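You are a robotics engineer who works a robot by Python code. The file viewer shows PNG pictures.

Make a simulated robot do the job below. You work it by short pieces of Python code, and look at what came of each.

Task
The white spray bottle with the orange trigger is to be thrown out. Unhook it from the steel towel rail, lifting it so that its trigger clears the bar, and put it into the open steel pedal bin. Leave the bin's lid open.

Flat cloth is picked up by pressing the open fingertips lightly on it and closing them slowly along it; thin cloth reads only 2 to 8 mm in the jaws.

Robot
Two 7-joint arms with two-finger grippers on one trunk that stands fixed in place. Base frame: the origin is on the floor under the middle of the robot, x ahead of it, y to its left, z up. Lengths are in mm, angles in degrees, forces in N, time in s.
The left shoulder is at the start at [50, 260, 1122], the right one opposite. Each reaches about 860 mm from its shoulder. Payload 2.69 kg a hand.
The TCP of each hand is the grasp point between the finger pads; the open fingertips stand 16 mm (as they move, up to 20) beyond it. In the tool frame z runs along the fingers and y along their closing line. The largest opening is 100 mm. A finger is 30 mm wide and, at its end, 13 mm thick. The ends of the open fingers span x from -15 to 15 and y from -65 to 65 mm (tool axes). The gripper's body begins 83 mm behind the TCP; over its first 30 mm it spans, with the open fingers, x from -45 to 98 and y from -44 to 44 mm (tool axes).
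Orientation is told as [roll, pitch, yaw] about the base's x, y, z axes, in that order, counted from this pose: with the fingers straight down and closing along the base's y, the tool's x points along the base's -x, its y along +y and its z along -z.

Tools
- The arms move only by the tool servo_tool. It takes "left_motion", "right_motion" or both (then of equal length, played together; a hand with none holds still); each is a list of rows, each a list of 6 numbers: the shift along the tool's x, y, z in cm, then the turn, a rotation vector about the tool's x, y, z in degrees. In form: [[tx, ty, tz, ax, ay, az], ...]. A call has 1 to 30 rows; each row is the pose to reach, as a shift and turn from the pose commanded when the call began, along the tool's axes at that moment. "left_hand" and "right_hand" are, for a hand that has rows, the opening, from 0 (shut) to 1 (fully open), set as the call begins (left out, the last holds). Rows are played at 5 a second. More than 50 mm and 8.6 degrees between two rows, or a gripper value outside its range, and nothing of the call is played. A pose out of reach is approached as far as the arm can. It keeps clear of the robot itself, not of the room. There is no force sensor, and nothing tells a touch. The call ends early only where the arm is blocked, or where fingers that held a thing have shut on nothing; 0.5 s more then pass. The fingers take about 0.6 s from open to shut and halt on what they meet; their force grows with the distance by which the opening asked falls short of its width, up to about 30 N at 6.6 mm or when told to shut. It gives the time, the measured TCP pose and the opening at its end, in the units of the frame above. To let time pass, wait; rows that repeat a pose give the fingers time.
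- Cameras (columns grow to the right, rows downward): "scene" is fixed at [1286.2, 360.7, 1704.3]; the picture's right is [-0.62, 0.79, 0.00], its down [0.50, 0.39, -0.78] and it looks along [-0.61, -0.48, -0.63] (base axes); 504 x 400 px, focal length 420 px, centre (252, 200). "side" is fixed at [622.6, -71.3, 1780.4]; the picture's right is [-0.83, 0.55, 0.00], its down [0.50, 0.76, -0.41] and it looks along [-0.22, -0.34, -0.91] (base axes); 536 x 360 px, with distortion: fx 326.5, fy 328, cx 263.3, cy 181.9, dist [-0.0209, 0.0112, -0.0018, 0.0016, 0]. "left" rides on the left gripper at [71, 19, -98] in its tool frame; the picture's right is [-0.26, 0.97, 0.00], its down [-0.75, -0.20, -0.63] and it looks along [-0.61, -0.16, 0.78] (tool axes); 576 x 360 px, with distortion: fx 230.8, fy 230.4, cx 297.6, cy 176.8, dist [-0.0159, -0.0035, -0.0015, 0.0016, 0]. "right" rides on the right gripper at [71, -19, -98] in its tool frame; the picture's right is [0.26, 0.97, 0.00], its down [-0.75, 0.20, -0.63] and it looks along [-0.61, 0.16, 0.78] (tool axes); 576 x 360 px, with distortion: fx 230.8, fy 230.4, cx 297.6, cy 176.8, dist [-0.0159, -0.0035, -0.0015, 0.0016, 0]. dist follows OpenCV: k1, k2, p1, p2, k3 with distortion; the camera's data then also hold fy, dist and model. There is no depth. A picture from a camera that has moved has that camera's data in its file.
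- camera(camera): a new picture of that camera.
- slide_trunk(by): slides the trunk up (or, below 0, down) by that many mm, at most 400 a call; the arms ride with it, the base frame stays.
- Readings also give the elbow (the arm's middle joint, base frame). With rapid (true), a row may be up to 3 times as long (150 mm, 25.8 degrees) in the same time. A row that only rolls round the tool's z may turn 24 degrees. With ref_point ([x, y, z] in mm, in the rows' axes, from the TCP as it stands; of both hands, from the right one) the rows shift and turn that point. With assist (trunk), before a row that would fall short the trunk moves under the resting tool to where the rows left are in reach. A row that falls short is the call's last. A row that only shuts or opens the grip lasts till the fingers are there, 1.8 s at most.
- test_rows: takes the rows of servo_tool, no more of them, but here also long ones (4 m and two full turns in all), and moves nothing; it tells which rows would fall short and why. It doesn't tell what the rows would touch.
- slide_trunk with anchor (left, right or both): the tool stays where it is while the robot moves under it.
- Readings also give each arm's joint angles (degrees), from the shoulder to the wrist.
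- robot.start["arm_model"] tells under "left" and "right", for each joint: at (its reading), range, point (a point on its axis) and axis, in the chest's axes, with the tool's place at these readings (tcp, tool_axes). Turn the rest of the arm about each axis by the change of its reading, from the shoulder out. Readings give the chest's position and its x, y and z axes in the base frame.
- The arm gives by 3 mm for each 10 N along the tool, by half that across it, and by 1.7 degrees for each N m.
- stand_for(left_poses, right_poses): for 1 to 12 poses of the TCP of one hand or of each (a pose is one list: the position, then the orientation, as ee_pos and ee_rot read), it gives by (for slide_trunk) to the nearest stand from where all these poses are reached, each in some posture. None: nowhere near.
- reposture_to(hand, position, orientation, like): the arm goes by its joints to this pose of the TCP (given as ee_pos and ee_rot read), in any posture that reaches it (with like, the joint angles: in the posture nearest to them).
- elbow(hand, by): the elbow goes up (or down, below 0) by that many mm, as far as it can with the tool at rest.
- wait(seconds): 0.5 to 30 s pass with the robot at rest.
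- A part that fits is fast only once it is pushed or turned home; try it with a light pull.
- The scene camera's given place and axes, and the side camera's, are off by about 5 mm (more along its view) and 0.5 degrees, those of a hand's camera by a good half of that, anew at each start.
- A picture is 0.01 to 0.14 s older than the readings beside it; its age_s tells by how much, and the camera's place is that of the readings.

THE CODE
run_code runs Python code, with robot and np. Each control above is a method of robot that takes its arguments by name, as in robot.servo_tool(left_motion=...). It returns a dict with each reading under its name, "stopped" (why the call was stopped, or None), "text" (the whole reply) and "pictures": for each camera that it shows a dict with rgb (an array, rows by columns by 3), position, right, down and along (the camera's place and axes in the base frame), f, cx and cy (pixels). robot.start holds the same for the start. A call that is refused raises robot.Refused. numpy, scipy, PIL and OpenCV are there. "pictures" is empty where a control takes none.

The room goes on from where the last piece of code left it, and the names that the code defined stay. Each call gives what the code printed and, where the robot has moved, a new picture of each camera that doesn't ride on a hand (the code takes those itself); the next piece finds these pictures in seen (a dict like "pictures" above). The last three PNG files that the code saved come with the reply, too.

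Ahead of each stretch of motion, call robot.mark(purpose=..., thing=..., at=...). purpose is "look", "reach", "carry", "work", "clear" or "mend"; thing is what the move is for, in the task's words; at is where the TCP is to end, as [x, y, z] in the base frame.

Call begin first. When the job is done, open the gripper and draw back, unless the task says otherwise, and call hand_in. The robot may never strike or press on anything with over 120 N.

Request:
begin()

```text
The code runs in /workdir/runs/start0.
time_s: 0.0
left_ee_pos: [373.1, -49.1, 1257.9]
left_ee_rot: [0.0, -0.1, 0.2]
left_opening: 100.2
left_joint angles: [130.6, -0.6, -81.0, 67.5, -53.4, 110.6, -101.5]
left_elbow: [299.8, 234.8, 1338.1]
right_ee_pos: [247.0, -369.8, 1194.3]
right_ee_rot: [0.1, 0.0, 0.1]
right_opening: 100.1
right_joint angles: [17.7, 114.7, 27.2, 120.4, -42.9, 111.9, -137.7]
right_elbow: [22.5, -554.5, 1265.7]
trunk travel left (down, up): [-180.0, 143.0]
chest position: [-0.3, -0.1, 1121.7]
chest axes: [[1.0, 0.0004, 0.0], [-0.0004, 1.0, 0.0], [0.0, 0.0, 1.0]]
at 0 s; pictures: scene, side
```

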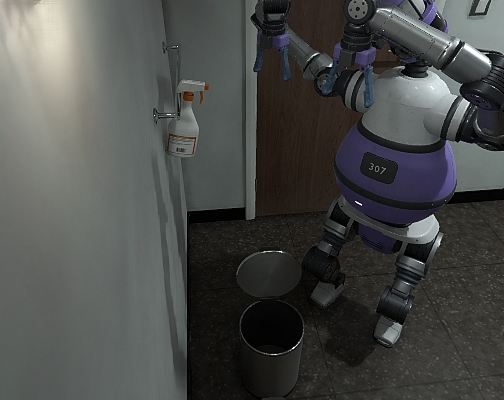

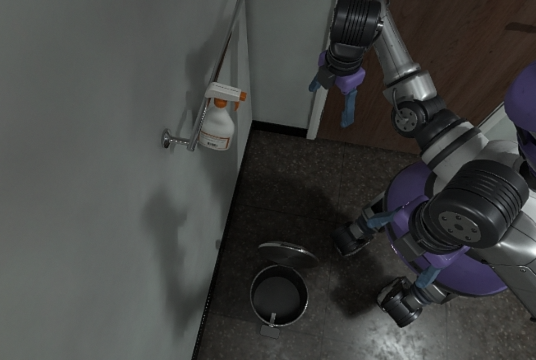

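```python
from PIL import Image
import cv2, json
print(robot.start.keys())
print(robot.start['arm_model'])
P={}
for c in ['scene','side','left','right']:
    r=robot.camera(camera=c)
    P[c]=r['pictures'][c]
    print(c,{k:v for k,v in P[c].items() if k!='rgb'})
def up(pic,name,box=None,s=3,g=1.0):
    a=pic['rgb']
    if box: a=a[box[1]:box[3],box[0]:box[2]]
    a=(255*(a/255.)**g).astype(np.uint8)
    Image.fromarray(a).resize((int(a.shape[1]*s),int(a.shape[0]*s)),Image.BICUBIC).save(name)
up(P['scene'],'a.png',s=3,g=0.7)
up(P['side'],'b.png',s=3,g=0.7)
Image.fromarray(np.vstack([P['left']['rgb'],P['right']['rgb']])).resize((1152,1440),Image.BICUBIC).save('c.png')
```

```text
dict_keys(['stopped', 'text', 'time_s', 'left_ee_pos', 'left_ee_rot', 'left_opening', 'left_joint angles', 'left_elbow', 'right_ee_pos', 'right_ee_rot', 'right_opening', 'right_joint angles', 'right_elbow', 'trunk travel left (down, up)', 'chest position', 'chest axes', 'pictures', 'arm_model'])
{'left': {'at': [130.58, -0.62, -80.95, 67.53, -53.41, 110.58, -101.52], 'range': [[-66.0, 170.0], [-23.0, 147.0], [-147.0, 147.0], [2.0, 144.0], [-164.0, 164.0], [-115.0, 115.0], [-172.0, 172.0]], 'point': [[50.0, 191.4, 0.0], [50.0, 260.0, 0.0], [125.2, 258.9, 64.4], [298.4, 236.7, 216.9], [332.6, 150.2, 264.2], [373.5, -49.3, 340.9], [373.6, -49.3, 285.9]], 'axis': [[0.0, -1.0, 0.0], [-0.6505, 0.0, 0.7595], [-0.7594, 0.0107, -0.6505], [0.6412, -0.1573, -0.7511], [-0.1883, 0.9166, -0.3527], [0.9795, 0.2014, 0.0004], [-0.0006, 0.0011, 1.0]], 'slides': [False, False, False, False, False, False, False], 'tcp': [373.7, -49.5, 135.9], 'tool_axes': [[-1.0, -0.0017, -0.0006], [-0.0017, 1.0, -0.0011], [0.0006, -0.0011, -1.0]]}, 'right': {'at': [17.73, 114.65, 27.18, 120.39, -42.87, 111.94, -137.74], 'range': [[-66.0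, 170.0], [-23.0, 147.0], [-147.0, 147.0], [2.0, 144.0], [-164.0, 164.0], [-115.0, 115.0], [-172.0, 172.0]], 'point': [[50.0, -191.4, 0.0], [50.0, -260.0, 0.0], [37.4, -350.0, 39.3], [22.5, -556.1, 144.4], [97.9, -506.0, 196.3], [247.2, -370.1, 277.6], [247.2, -370.1, 222.6]], 'axis': [[0.0, -1.0, 0.0], [-0.9525, 0.0, -0.3045], [-0.127, -0.9089, 0.3973], [-0.6813, 0.371, 0.631], [0.6861, 0.6242, 0.3737], [-0.6729, 0.7397, 0.0], [0.0, 0.0, -1.0]], 'slides': [False, False, False, False, False, False, False], 'tcp': [247.2, -370.1, 72.6], 'tool_axes': [[-1.0, -0.0005, 0.0], [-0.0005, 1.0, 0.0], [0.0, 0.0, -1.0]]}}
scene {'position': array([1286.2,  360.7, 1704.3]), 'right': array([-0.6176,  0.7865,  0.    ]), 'down': array([ 0.4959,  0.3894, -0.7761]), 'along': array([-0.6105, -0.4793, -0.6305]), 'f': 419.6, 'cx': 252.0, 'cy': 200.0, 'age_s': 0.118}
side {'position': array([ 622.6,  -71.3, 1780.4]), 'right': array([-0.8347,  0.5507,  0.    ]), 'down': array([ 0.5032,  0.7627, -0.4063]), 'along': array([-0.2237, -0.3391, -0.9138]), 'f': 326.5, 'cx': 263.3, 'cy': 181.9, 'fy': 328.0, 'dist': array([-0.0209,  0.0112, -0.0018,  0.0016,  0.    ]), 'model': 'radial', 'age_s': 0.111}
left {'position': array([ 302.7,  -29.9, 1355.6]), 'right': array([ 2.560e-01,  9.667e-01, -8.000e-04]), 'down': array([ 0.7508, -0.1983,  0.6301]), 'along': array([ 0.6089, -0.1618, -0.7766]), 'f': 230.8, 'cx': 297.6, 'cy': 176.8, 'fy': 230.4, 'dist': array([-0.0159, -0.0035, -0.0015,  0.0016,  0.    ]), 'model': 'radial', 'age_s': 0.132}
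right {'position': array([ 176.3, -387.4, 1291.7]), 'right': array([-0.2597,  0.9657,  0.001 ]), 'down': array([0.75  , 0.201 , 0.6302]), 'along': array([ 0.6085,  0.1644, -0.7764]), 'f': 230.8, 'cx': 297.6, 'cy': 176.8, 'fy': 230.4, 'dist': array([-0.0159, -0.0035, -0.0015,  0.0016,  0.    ]), 'model': 'radial', 'age_s': 0.133}
at 0 s; pictures: a.png, b.png, c.png
```

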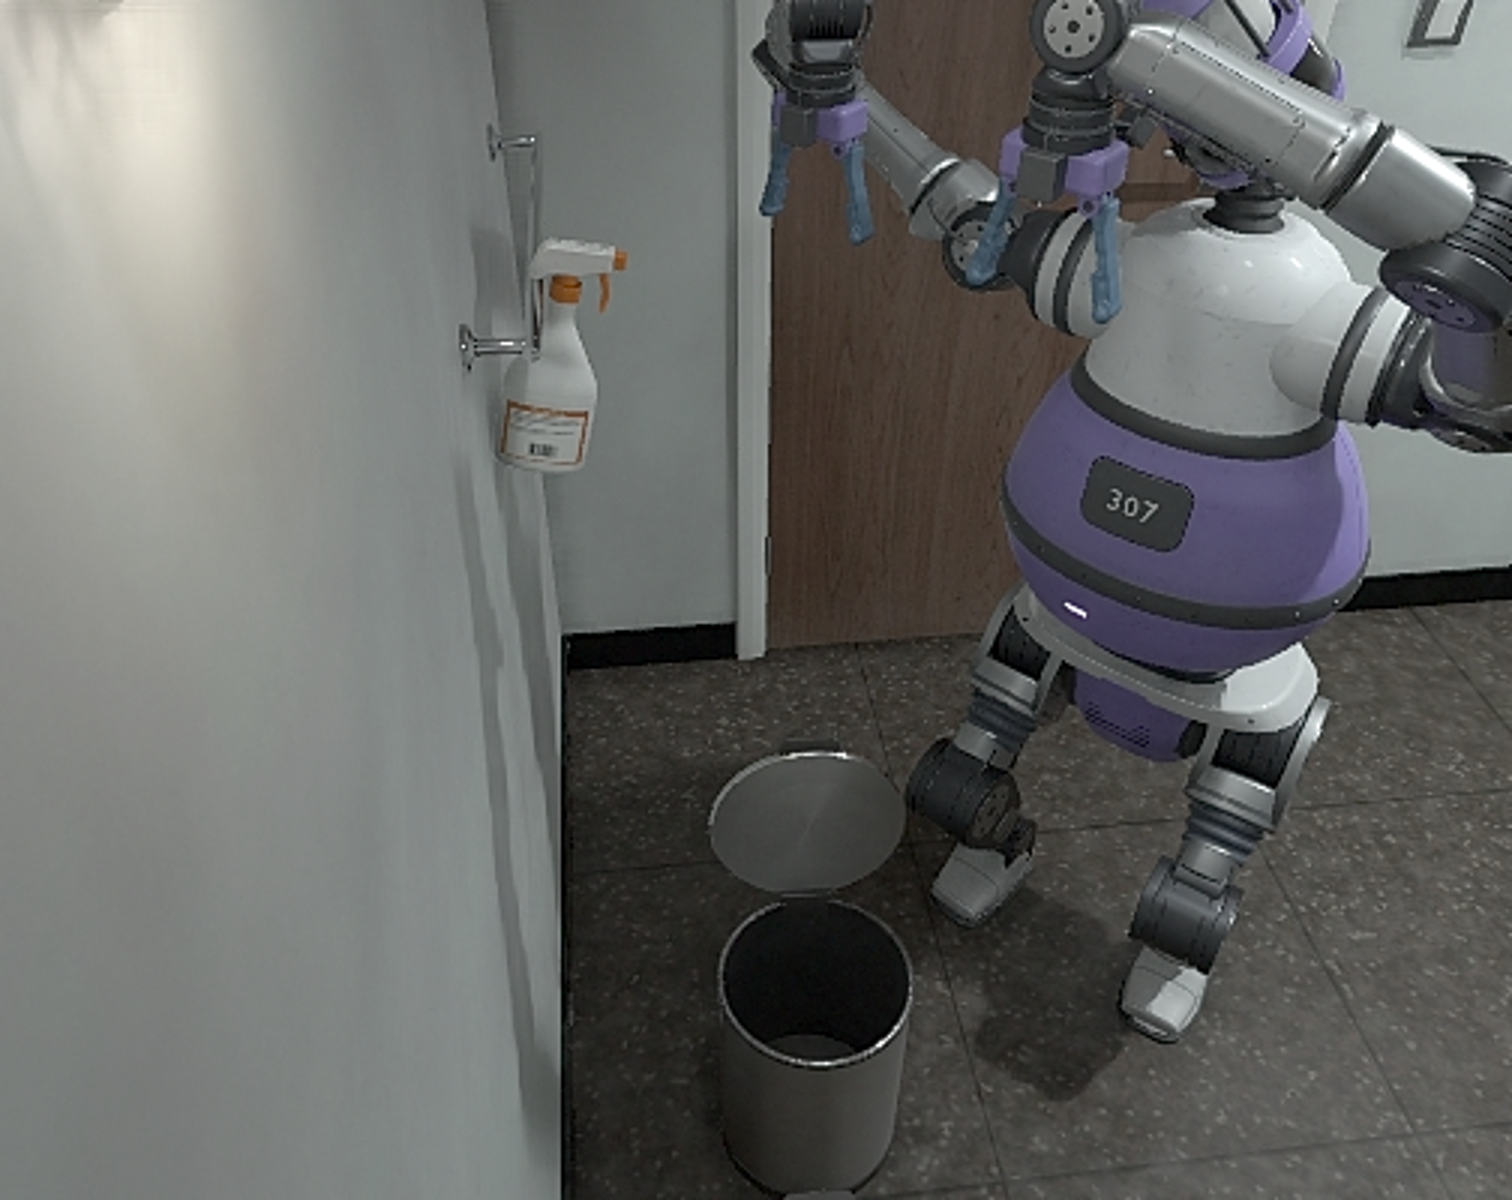

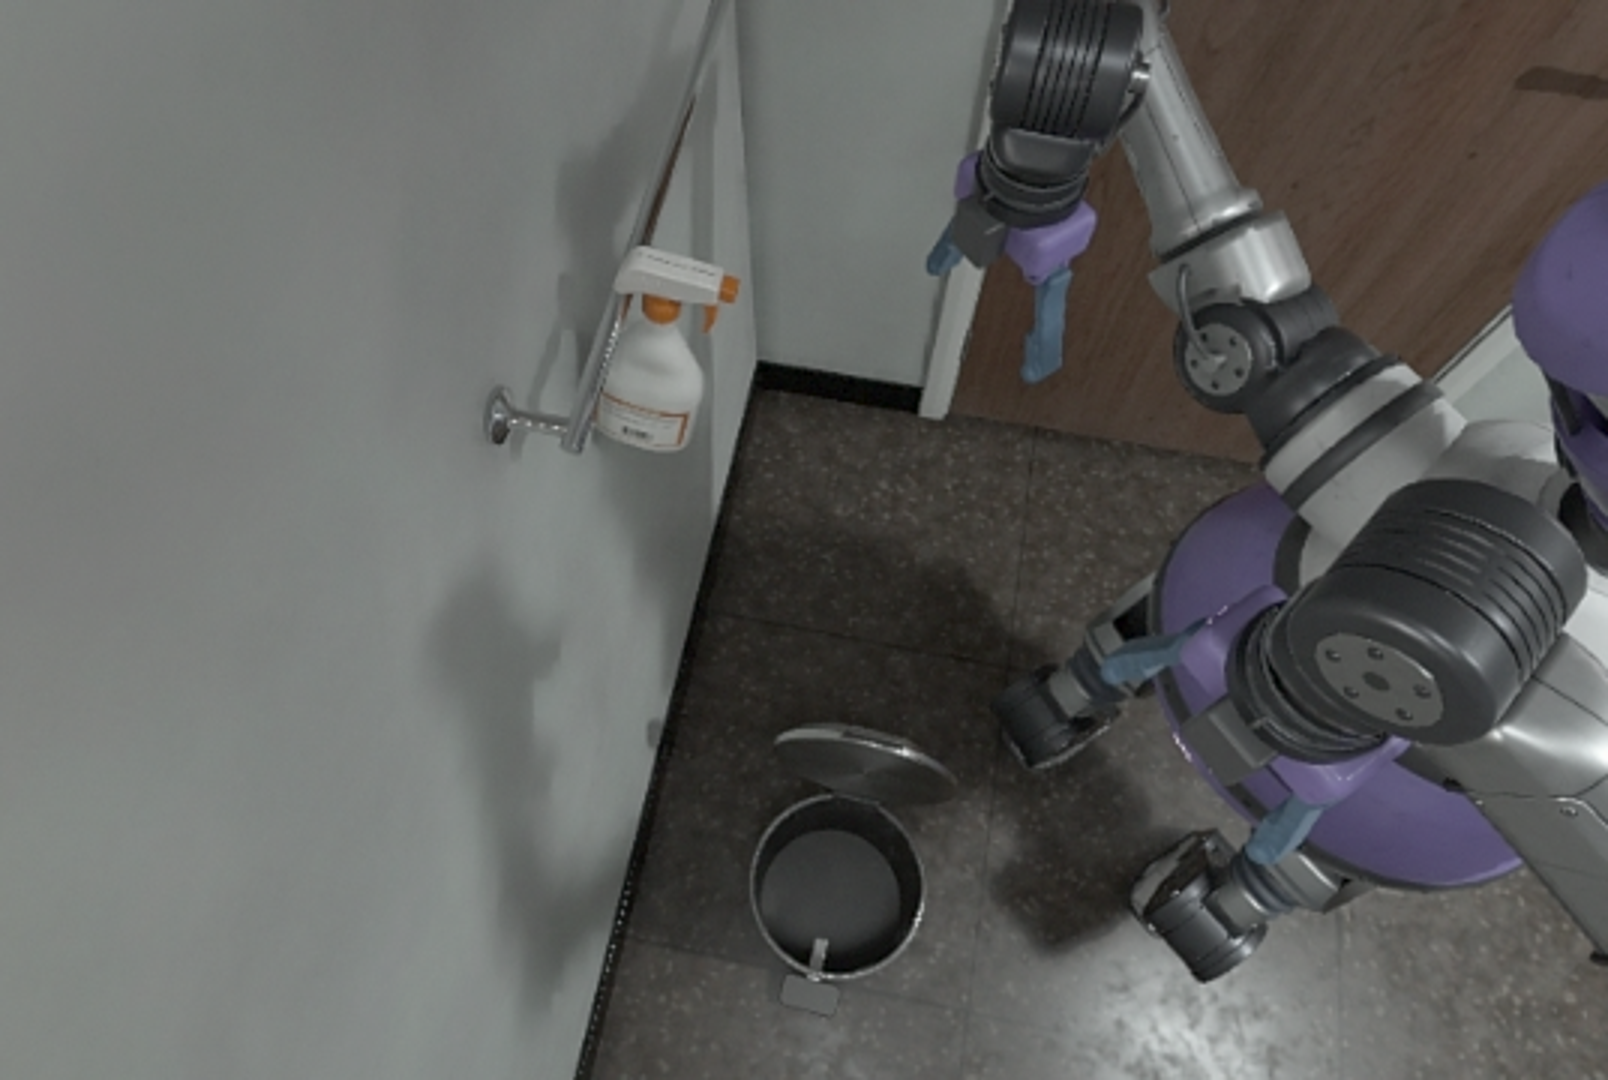

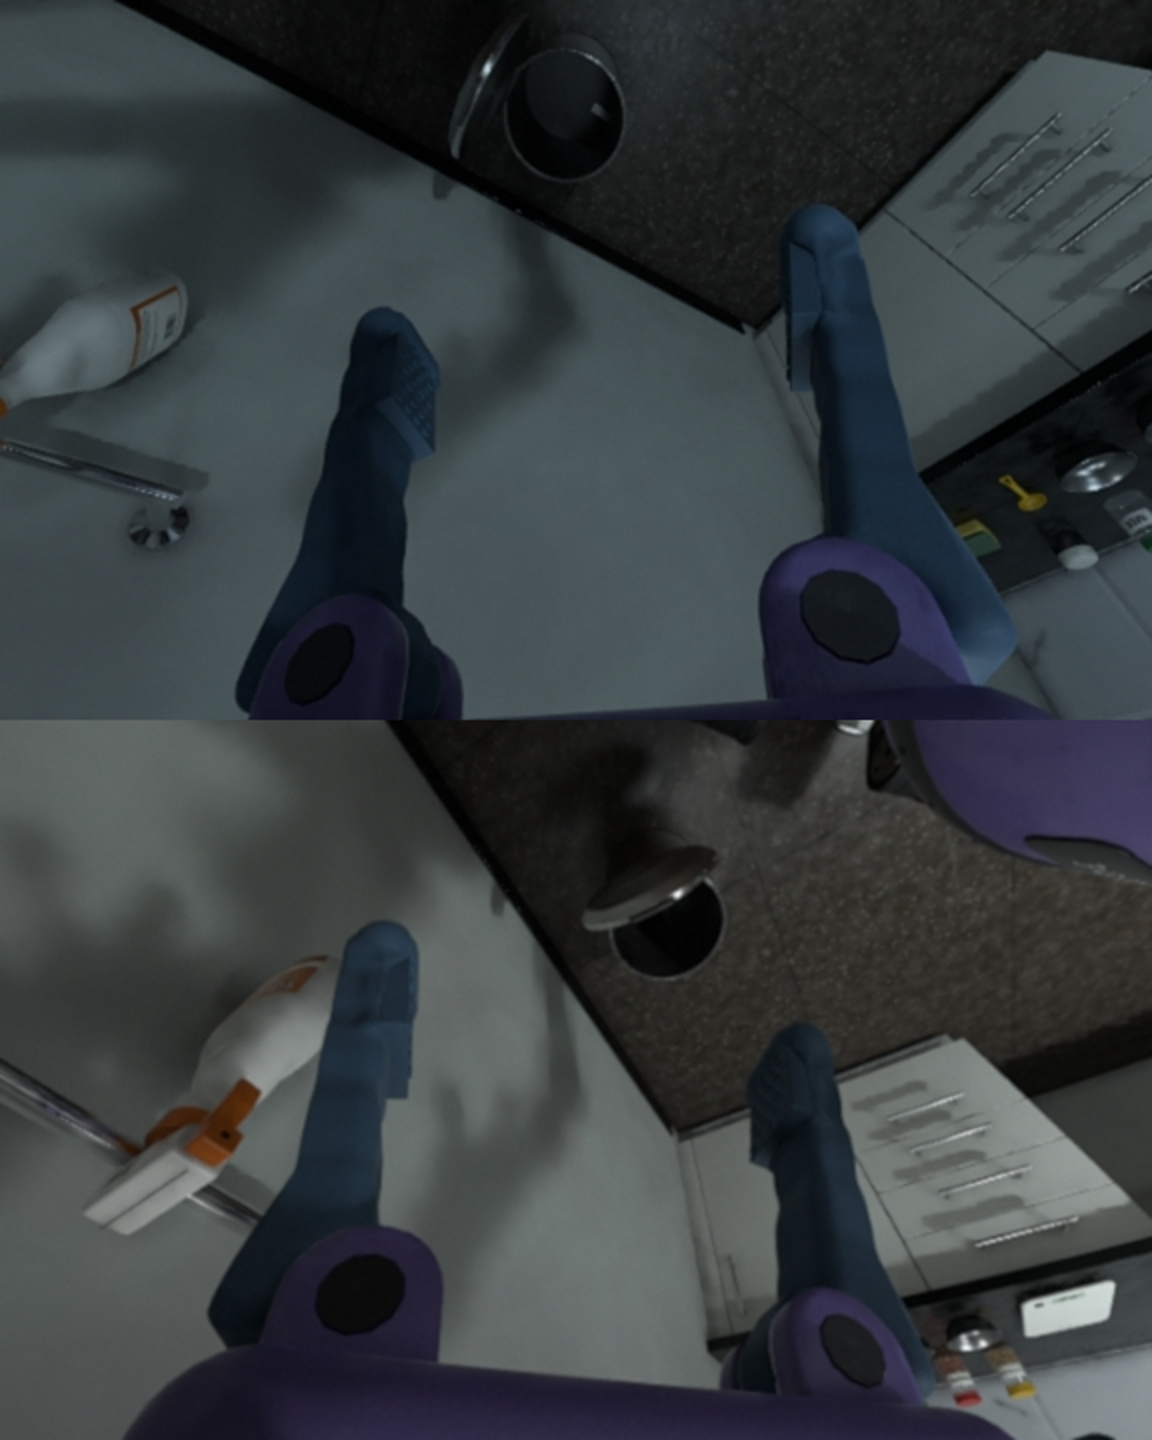

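```python
up(P['scene'],'a.png',box=(140,60,230,170),s=11,g=0.8)
up(P['side'],'b.png',box=(150,60,270,165),s=11,g=0.8)
up(P['right'],'c.png',box=(0,100,200,290),s=6,g=0.7)
```

```text
at 0 s; pictures: a.png, b.png, c.png
```

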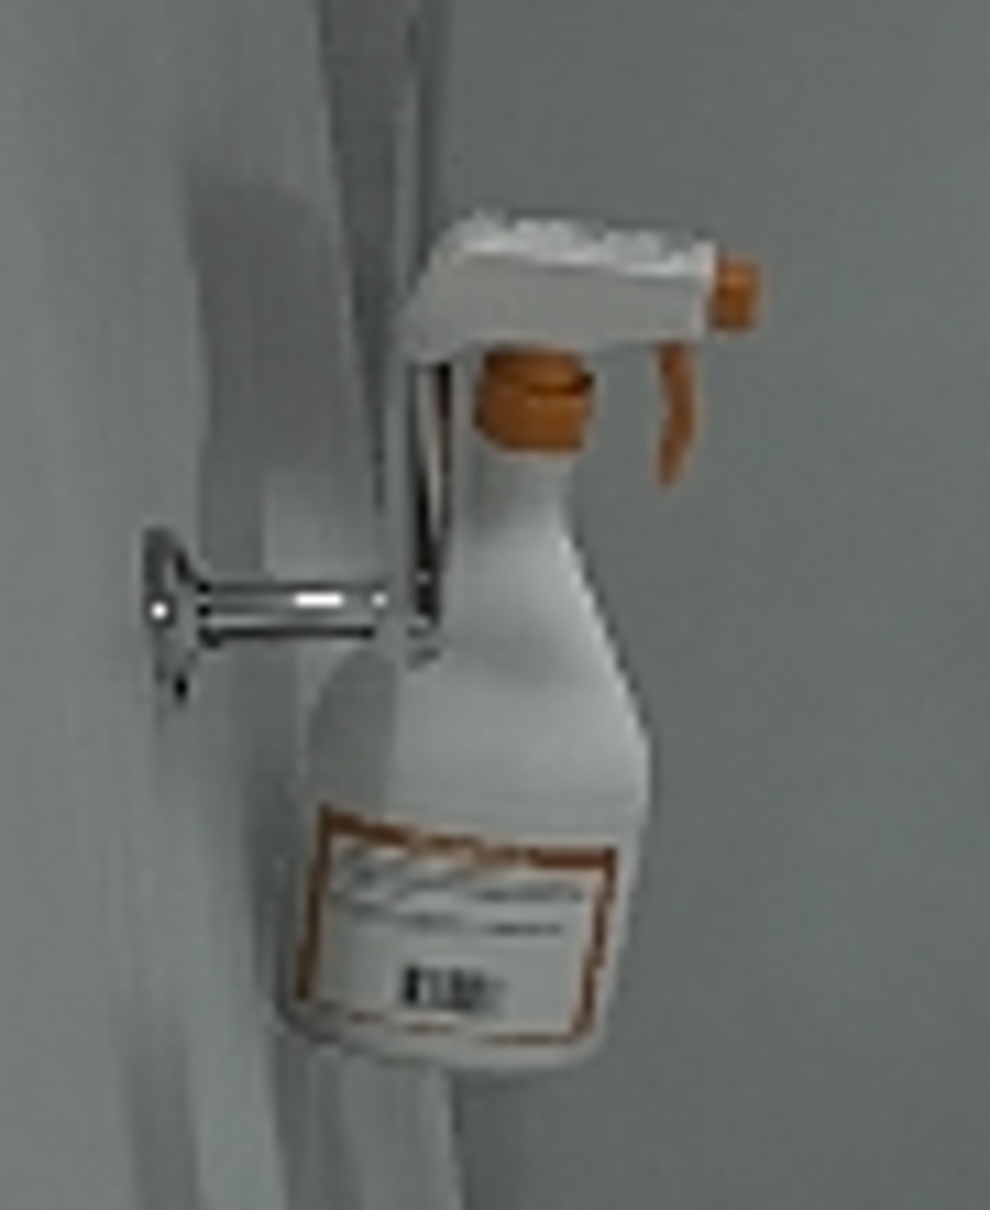

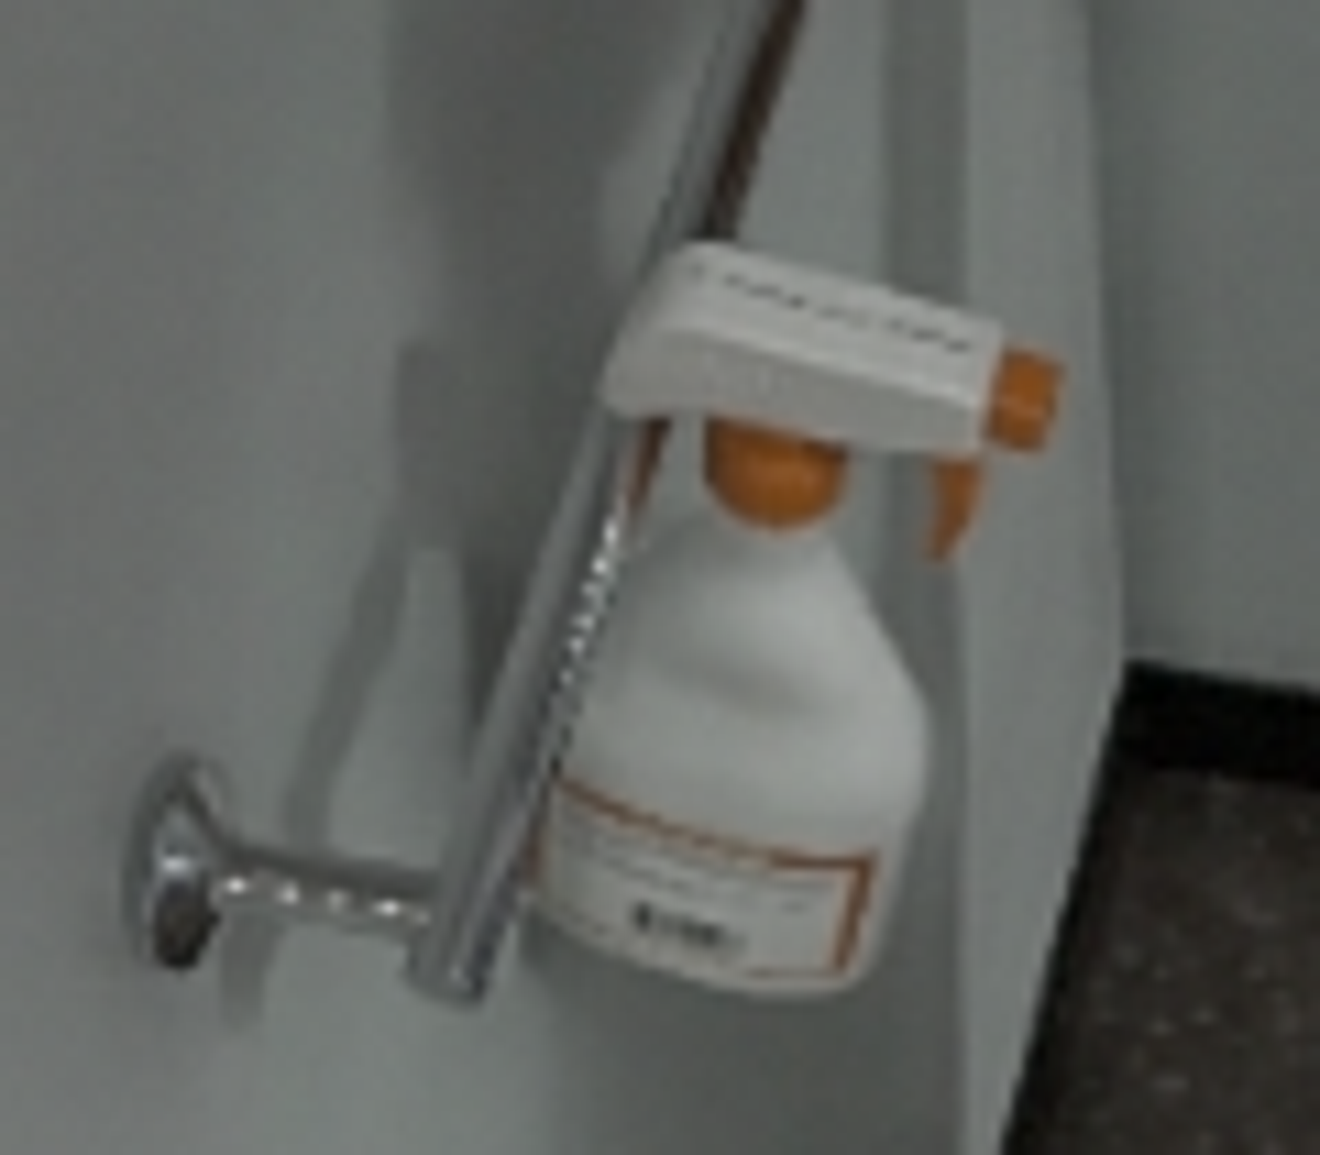

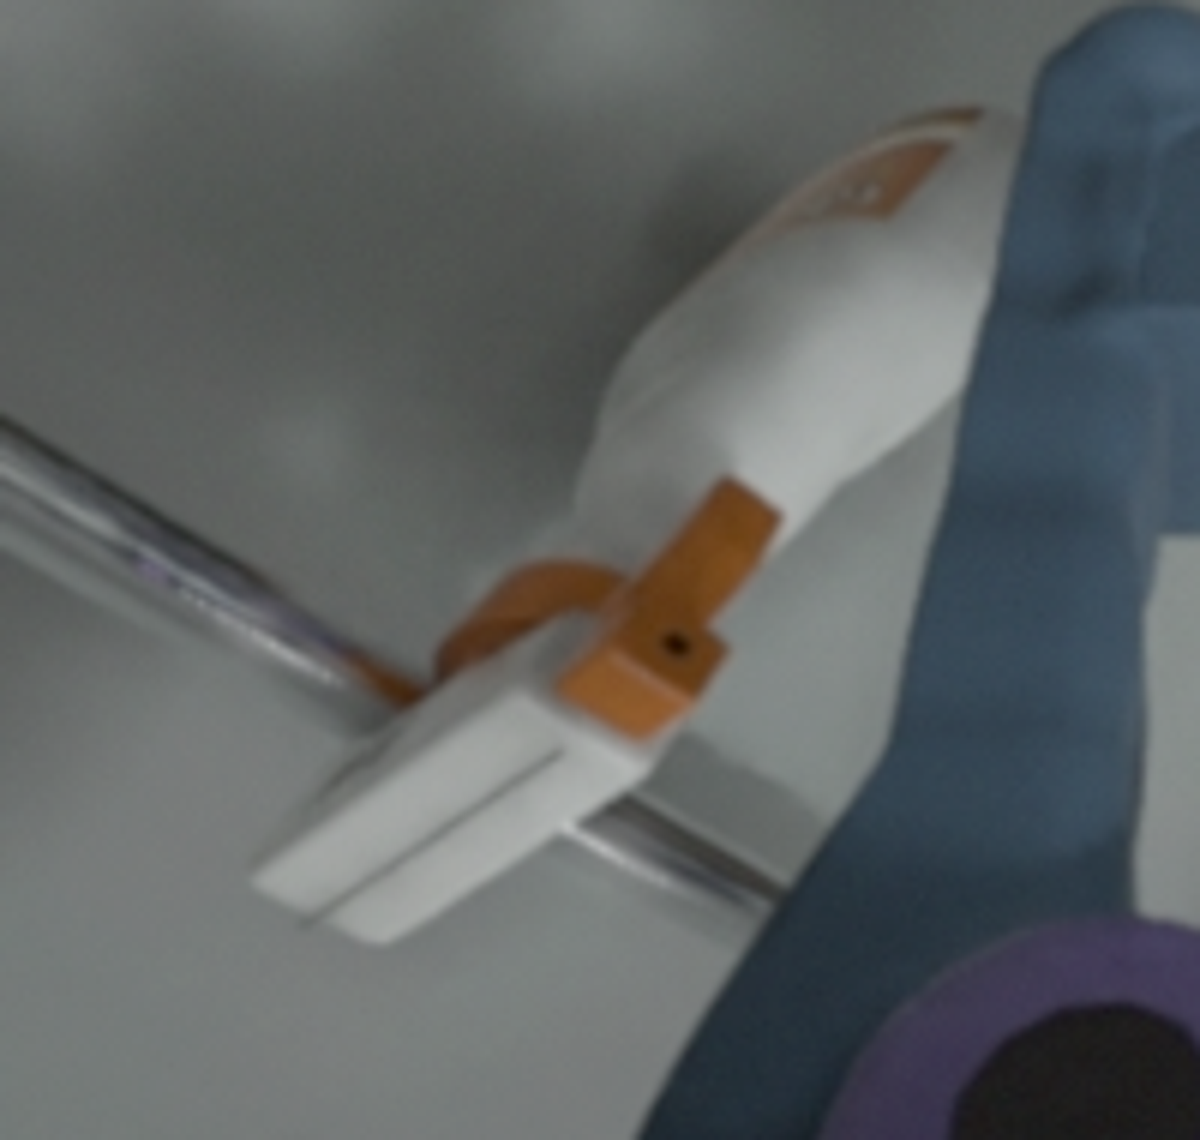

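```python
def K(p): return np.array([[p['f'],0,p['cx']],[0,p.get('fy',p['f']),p['cy']],[0,0,1.]])
def D(p): return np.array(p.get('dist',np.zeros(5)),float)
def Rm(p): return np.array([p['right'],p['down'],p['along']],float)
def ray(p,uv):
    n=cv2.undistortPoints(np.array([[uv]],float),K(p),D(p))[0,0]
    d=Rm(p).T@np.array([n[0],n[1],1.]); return np.array(p['position'],float),d/np.linalg.norm(d)
def proj(p,X):
    X=np.atleast_2d(np.array(X,float)); c=(X-p['position'])@Rm(p).T
    return cv2.projectPoints(c,np.zeros(3),np.zeros(3),K(p),D(p))[0][:,0]
def tri(obs):
    A=np.zeros((3,3));b=np.zeros(3)
    for p,uv in obs:
        o,d=ray(p,uv);M=np.eye(3)-np.outer(d,d);A+=M;b+=M@o
    X=np.linalg.solve(A,b)
    return X.round(1),[np.round(proj(p,X)[0]-uv,1).tolist() for p,uv in obs]
def onz(p,uv,z):
    o,d=ray(p,uv);return o+d*(z-o[2])/d[2]
sc=lambda x,y:(P['scene'],(140+x/11-.5,60+y/11-.5))
sd=lambda x,y:(P['side'],(150+x/11-.5,60+y/11-.5))
rr=lambda x,y:(P['right'],(x/6-.5,100+y/6-.5))
ll=lambda x,y:(P['left'],(x/2-.5,y/2-.5))
print('nozzle',tri([sc(757,298),sd(1055,410),rr(677,645)]))
print('trig tip',tri([sc(667,487),sd(937,560),rr(755,495)]))
print('top rear',tri([sc(470,225),sd(685,268),rr(315,915)]))
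print('collar',tri([sc(535,410),sd(775,470)]))
print('rail end',tri([sc(415,645),sd(445,985),ll(183,497)]))
print('rose',tri([sc(165,615),sd(172,860),ll(158,525)]))
print('barcode',tri([sc(450,990),sd(682,930),ll(171,325)]))
print('tail',tri([sc(400,352),sd(607,400)]))
print('label tr',tri([sc(615,852),sd(875,858),ll(133,308)]))
print('label br',tri([sc(590,1035),sd(848,975),ll(177,287)]))
# wall base
for uv in [(567,670),(567,1190)]: print('wall',onz(P['scene'],np.array(uv)/3-.5,0))
for uv in [(762,390),(590,1075)]: print('wall',onz(P['side'],np.array(uv)/3-.5,0))
up(P['scene'],'a.png',box=(220,235,320,400),s=8,g=0.6)
up(P['side'],'b.png',box=(235,230,335,345),s=10,g=0.6)
up(P['left'],'c.png',box=(210,0,330,105),s=10,g=0.5)
```

```text
nozzle (array([ 380. , -521.5, 1141.6]), [[1.4, 1.1], [-0.8, -0.3], [-4.2, 1.9]])
trig tip (array([ 402.9, -542.2, 1084.6]), [[1.2, 1.2], [-0.7, -1.1], [-1.4, 1.5]])
top rear (array([ 436.6, -578.3, 1167.4]), [[1.1, 1.2], [-0.6, 0.1], [-5.4, 2.5]])
collar (array([ 433.1, -562.1, 1116.9]), [[1.3, 0.5], [-1.5, -0.8]])
rail end (array([ 556.4, -485.4, 1118.2]), [[0.9, 0.6], [-0.7, -1.7], [1.6, 0.2]])
rose (array([ 589.3, -546. , 1119.8]), [[0.9, 0.9], [-0.3, -2.6], [2.6, 0.4]])
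barcode (array([ 473.5, -583.6,  928.9]), [[1.3, 1.2], [-0.4, -2.0], [1.2, 1.2]])
tail (array([ 461. , -584.6, 1138. ]), [[1.5, 0.6], [-1.7, -1.0]])
label tr (array([ 428.6, -550.1,  970.7]), [[1.5, 0.9], [-0.8, -2.0], [1.5, 1.0]])
label br (array([ 439.5, -558.6,  907.1]), [[1.4, 0.7], [-0.8, -1.8], [1.6, 0.7]])
wall [   44.70752795 -1101.41166671     0.        ]
wall [ 7.96874696e+02 -3.53521825e+02  2.27373675e-13]
wall [   37.49903524 -1072.69478883     0.        ]
wall [ 971.71030166 -135.00050622    0.        ]
at 0 s; pictures: a.png, b.png, c.png
```

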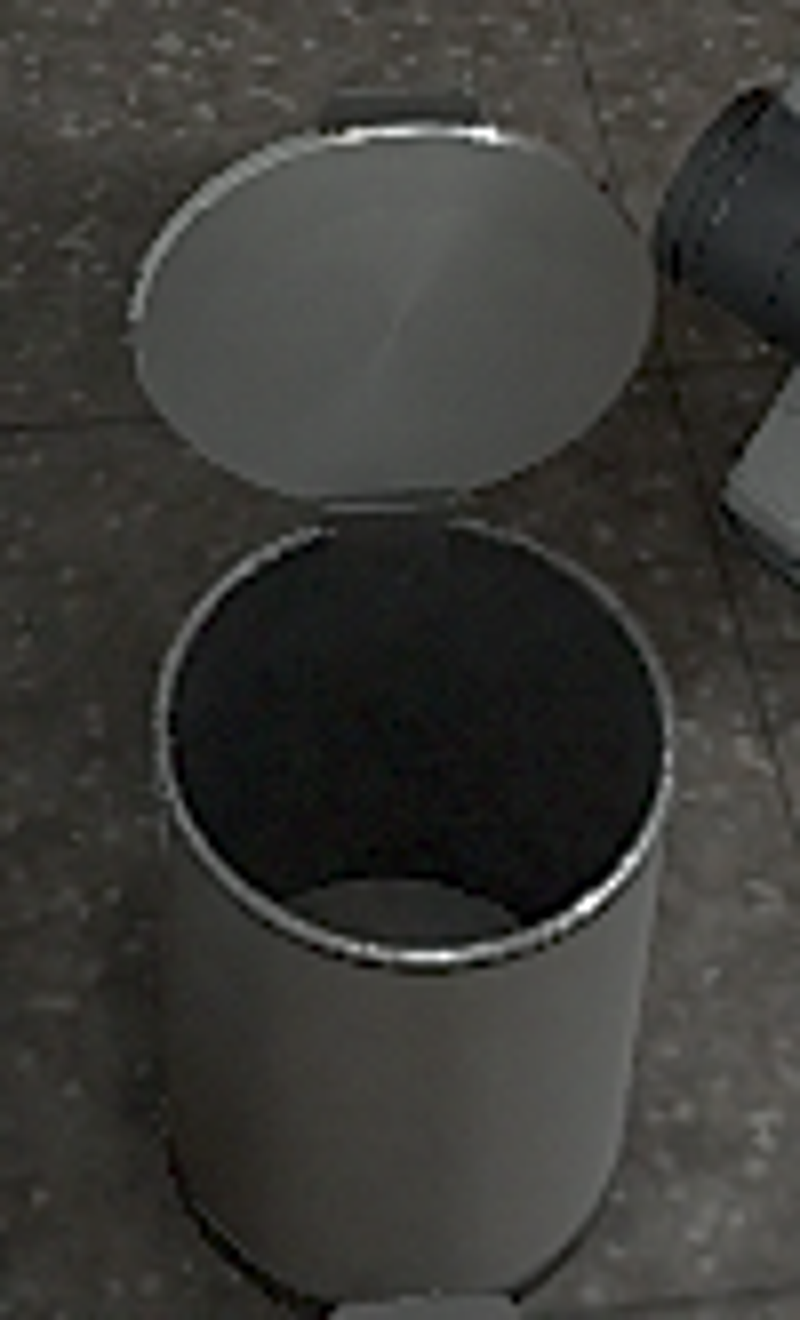

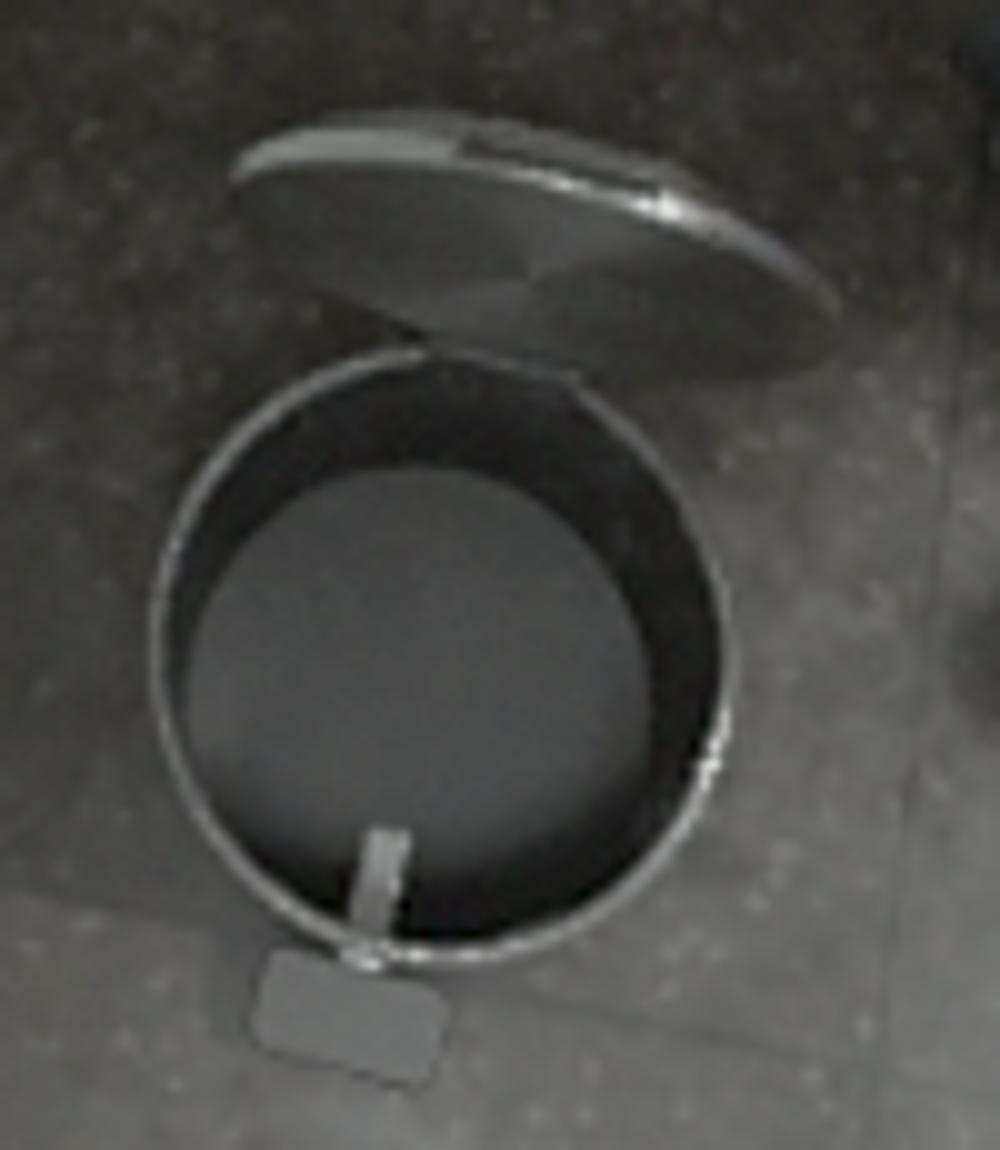

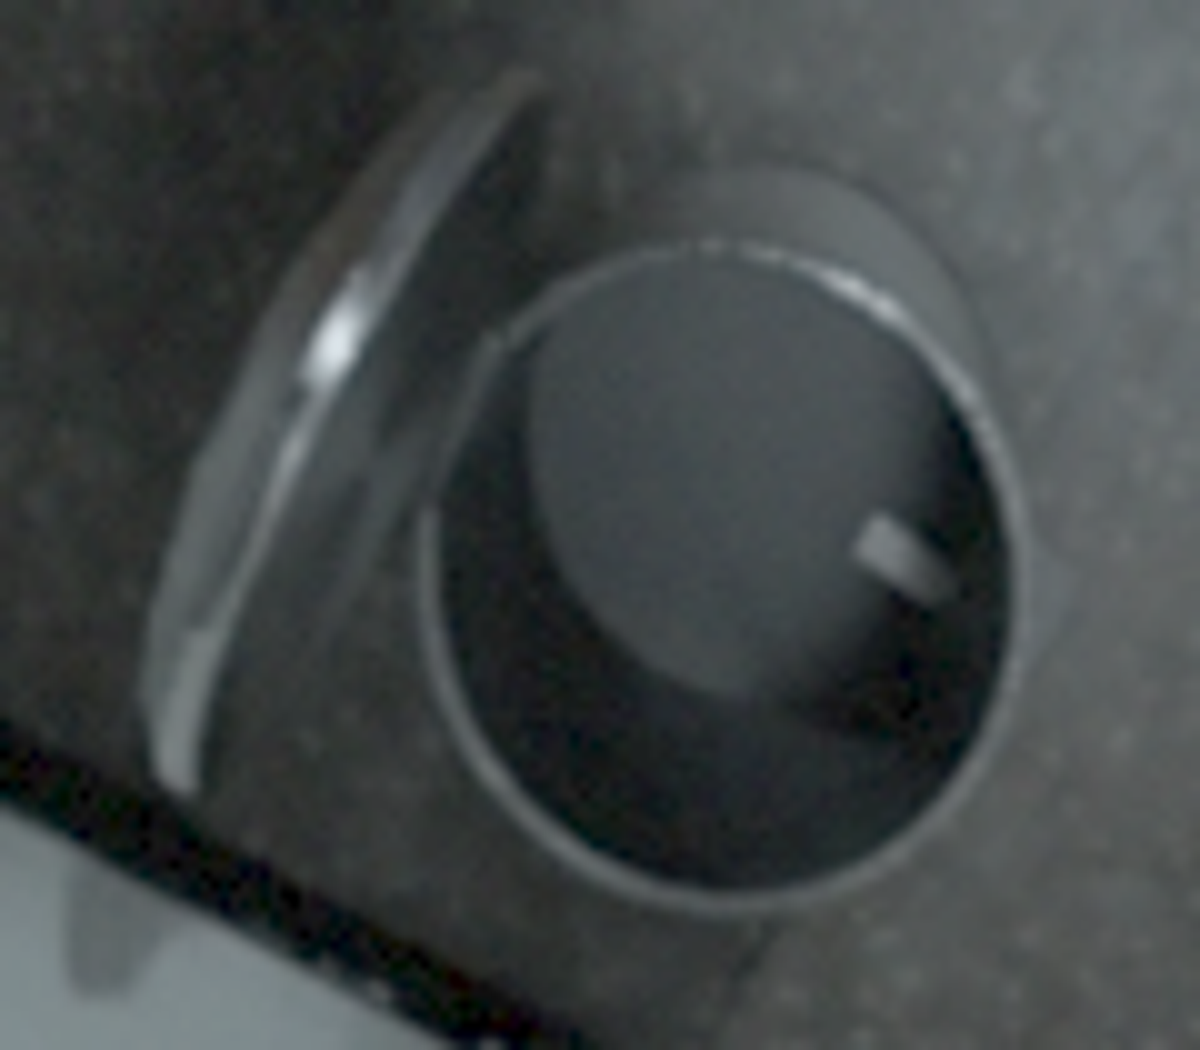

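```python
from scipy.spatial.transform import Rotation as Ro
R0=np.diag([-1.,1,-1])
def Rt(rpy): return Ro.from_euler('xyz',rpy,degrees=True).as_matrix()@R0
def rpy(R): return Ro.from_matrix(R@R0.T).as_euler('xyz',degrees=True)
from PIL import ImageDraw
def over(pic,name,pts,box=None,s=6,g=.7,lines=()):
    a=pic['rgb']; 
    if box is None: box=(0,0,a.shape[1],a.shape[0])
    a=a[box[1]:box[3],box[0]:box[2]]
    a=(255*(a/255.)**g).astype(np.uint8)
    im=Image.fromarray(a).resize((int(a.shape[1]*s),int(a.shape[0]*s)),Image.BICUBIC)
    d=ImageDraw.Draw(im)
    if len(pts):
      for u in proj(pic,pts):
        x,y=(u[0]+.5-box[0])*s,(u[1]+.5-box[1])*s
        d.ellipse([x-3,y-3,x+3,y+3],fill=(255,0,0))
    for L in lines:
        u=(proj(pic,L)+.5-np.array(box[:2]))*s
        d.line([tuple(q) for q in u],fill=(0,255,0),width=1)
    im.save(name)
S=robot.start
tips=[]
for h in ['left','right']:
    for y in (-56.5,56.5):
        tips.append(np.array(S[h+'_ee_pos'])+Rt(S[h+'_ee_rot'])@[0,y,16])
over(P['scene'],'a.png',tips,box=(240,10,390,120),s=9)
over(P['side'],'b.png',tips,box=(295,60,460,300),s=6)
over(P['right'],'c.png',[],box=(270,40,390,150),s=9,g=.5)
```

```text
at 0 s; pictures: a.png, b.png, c.png
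```

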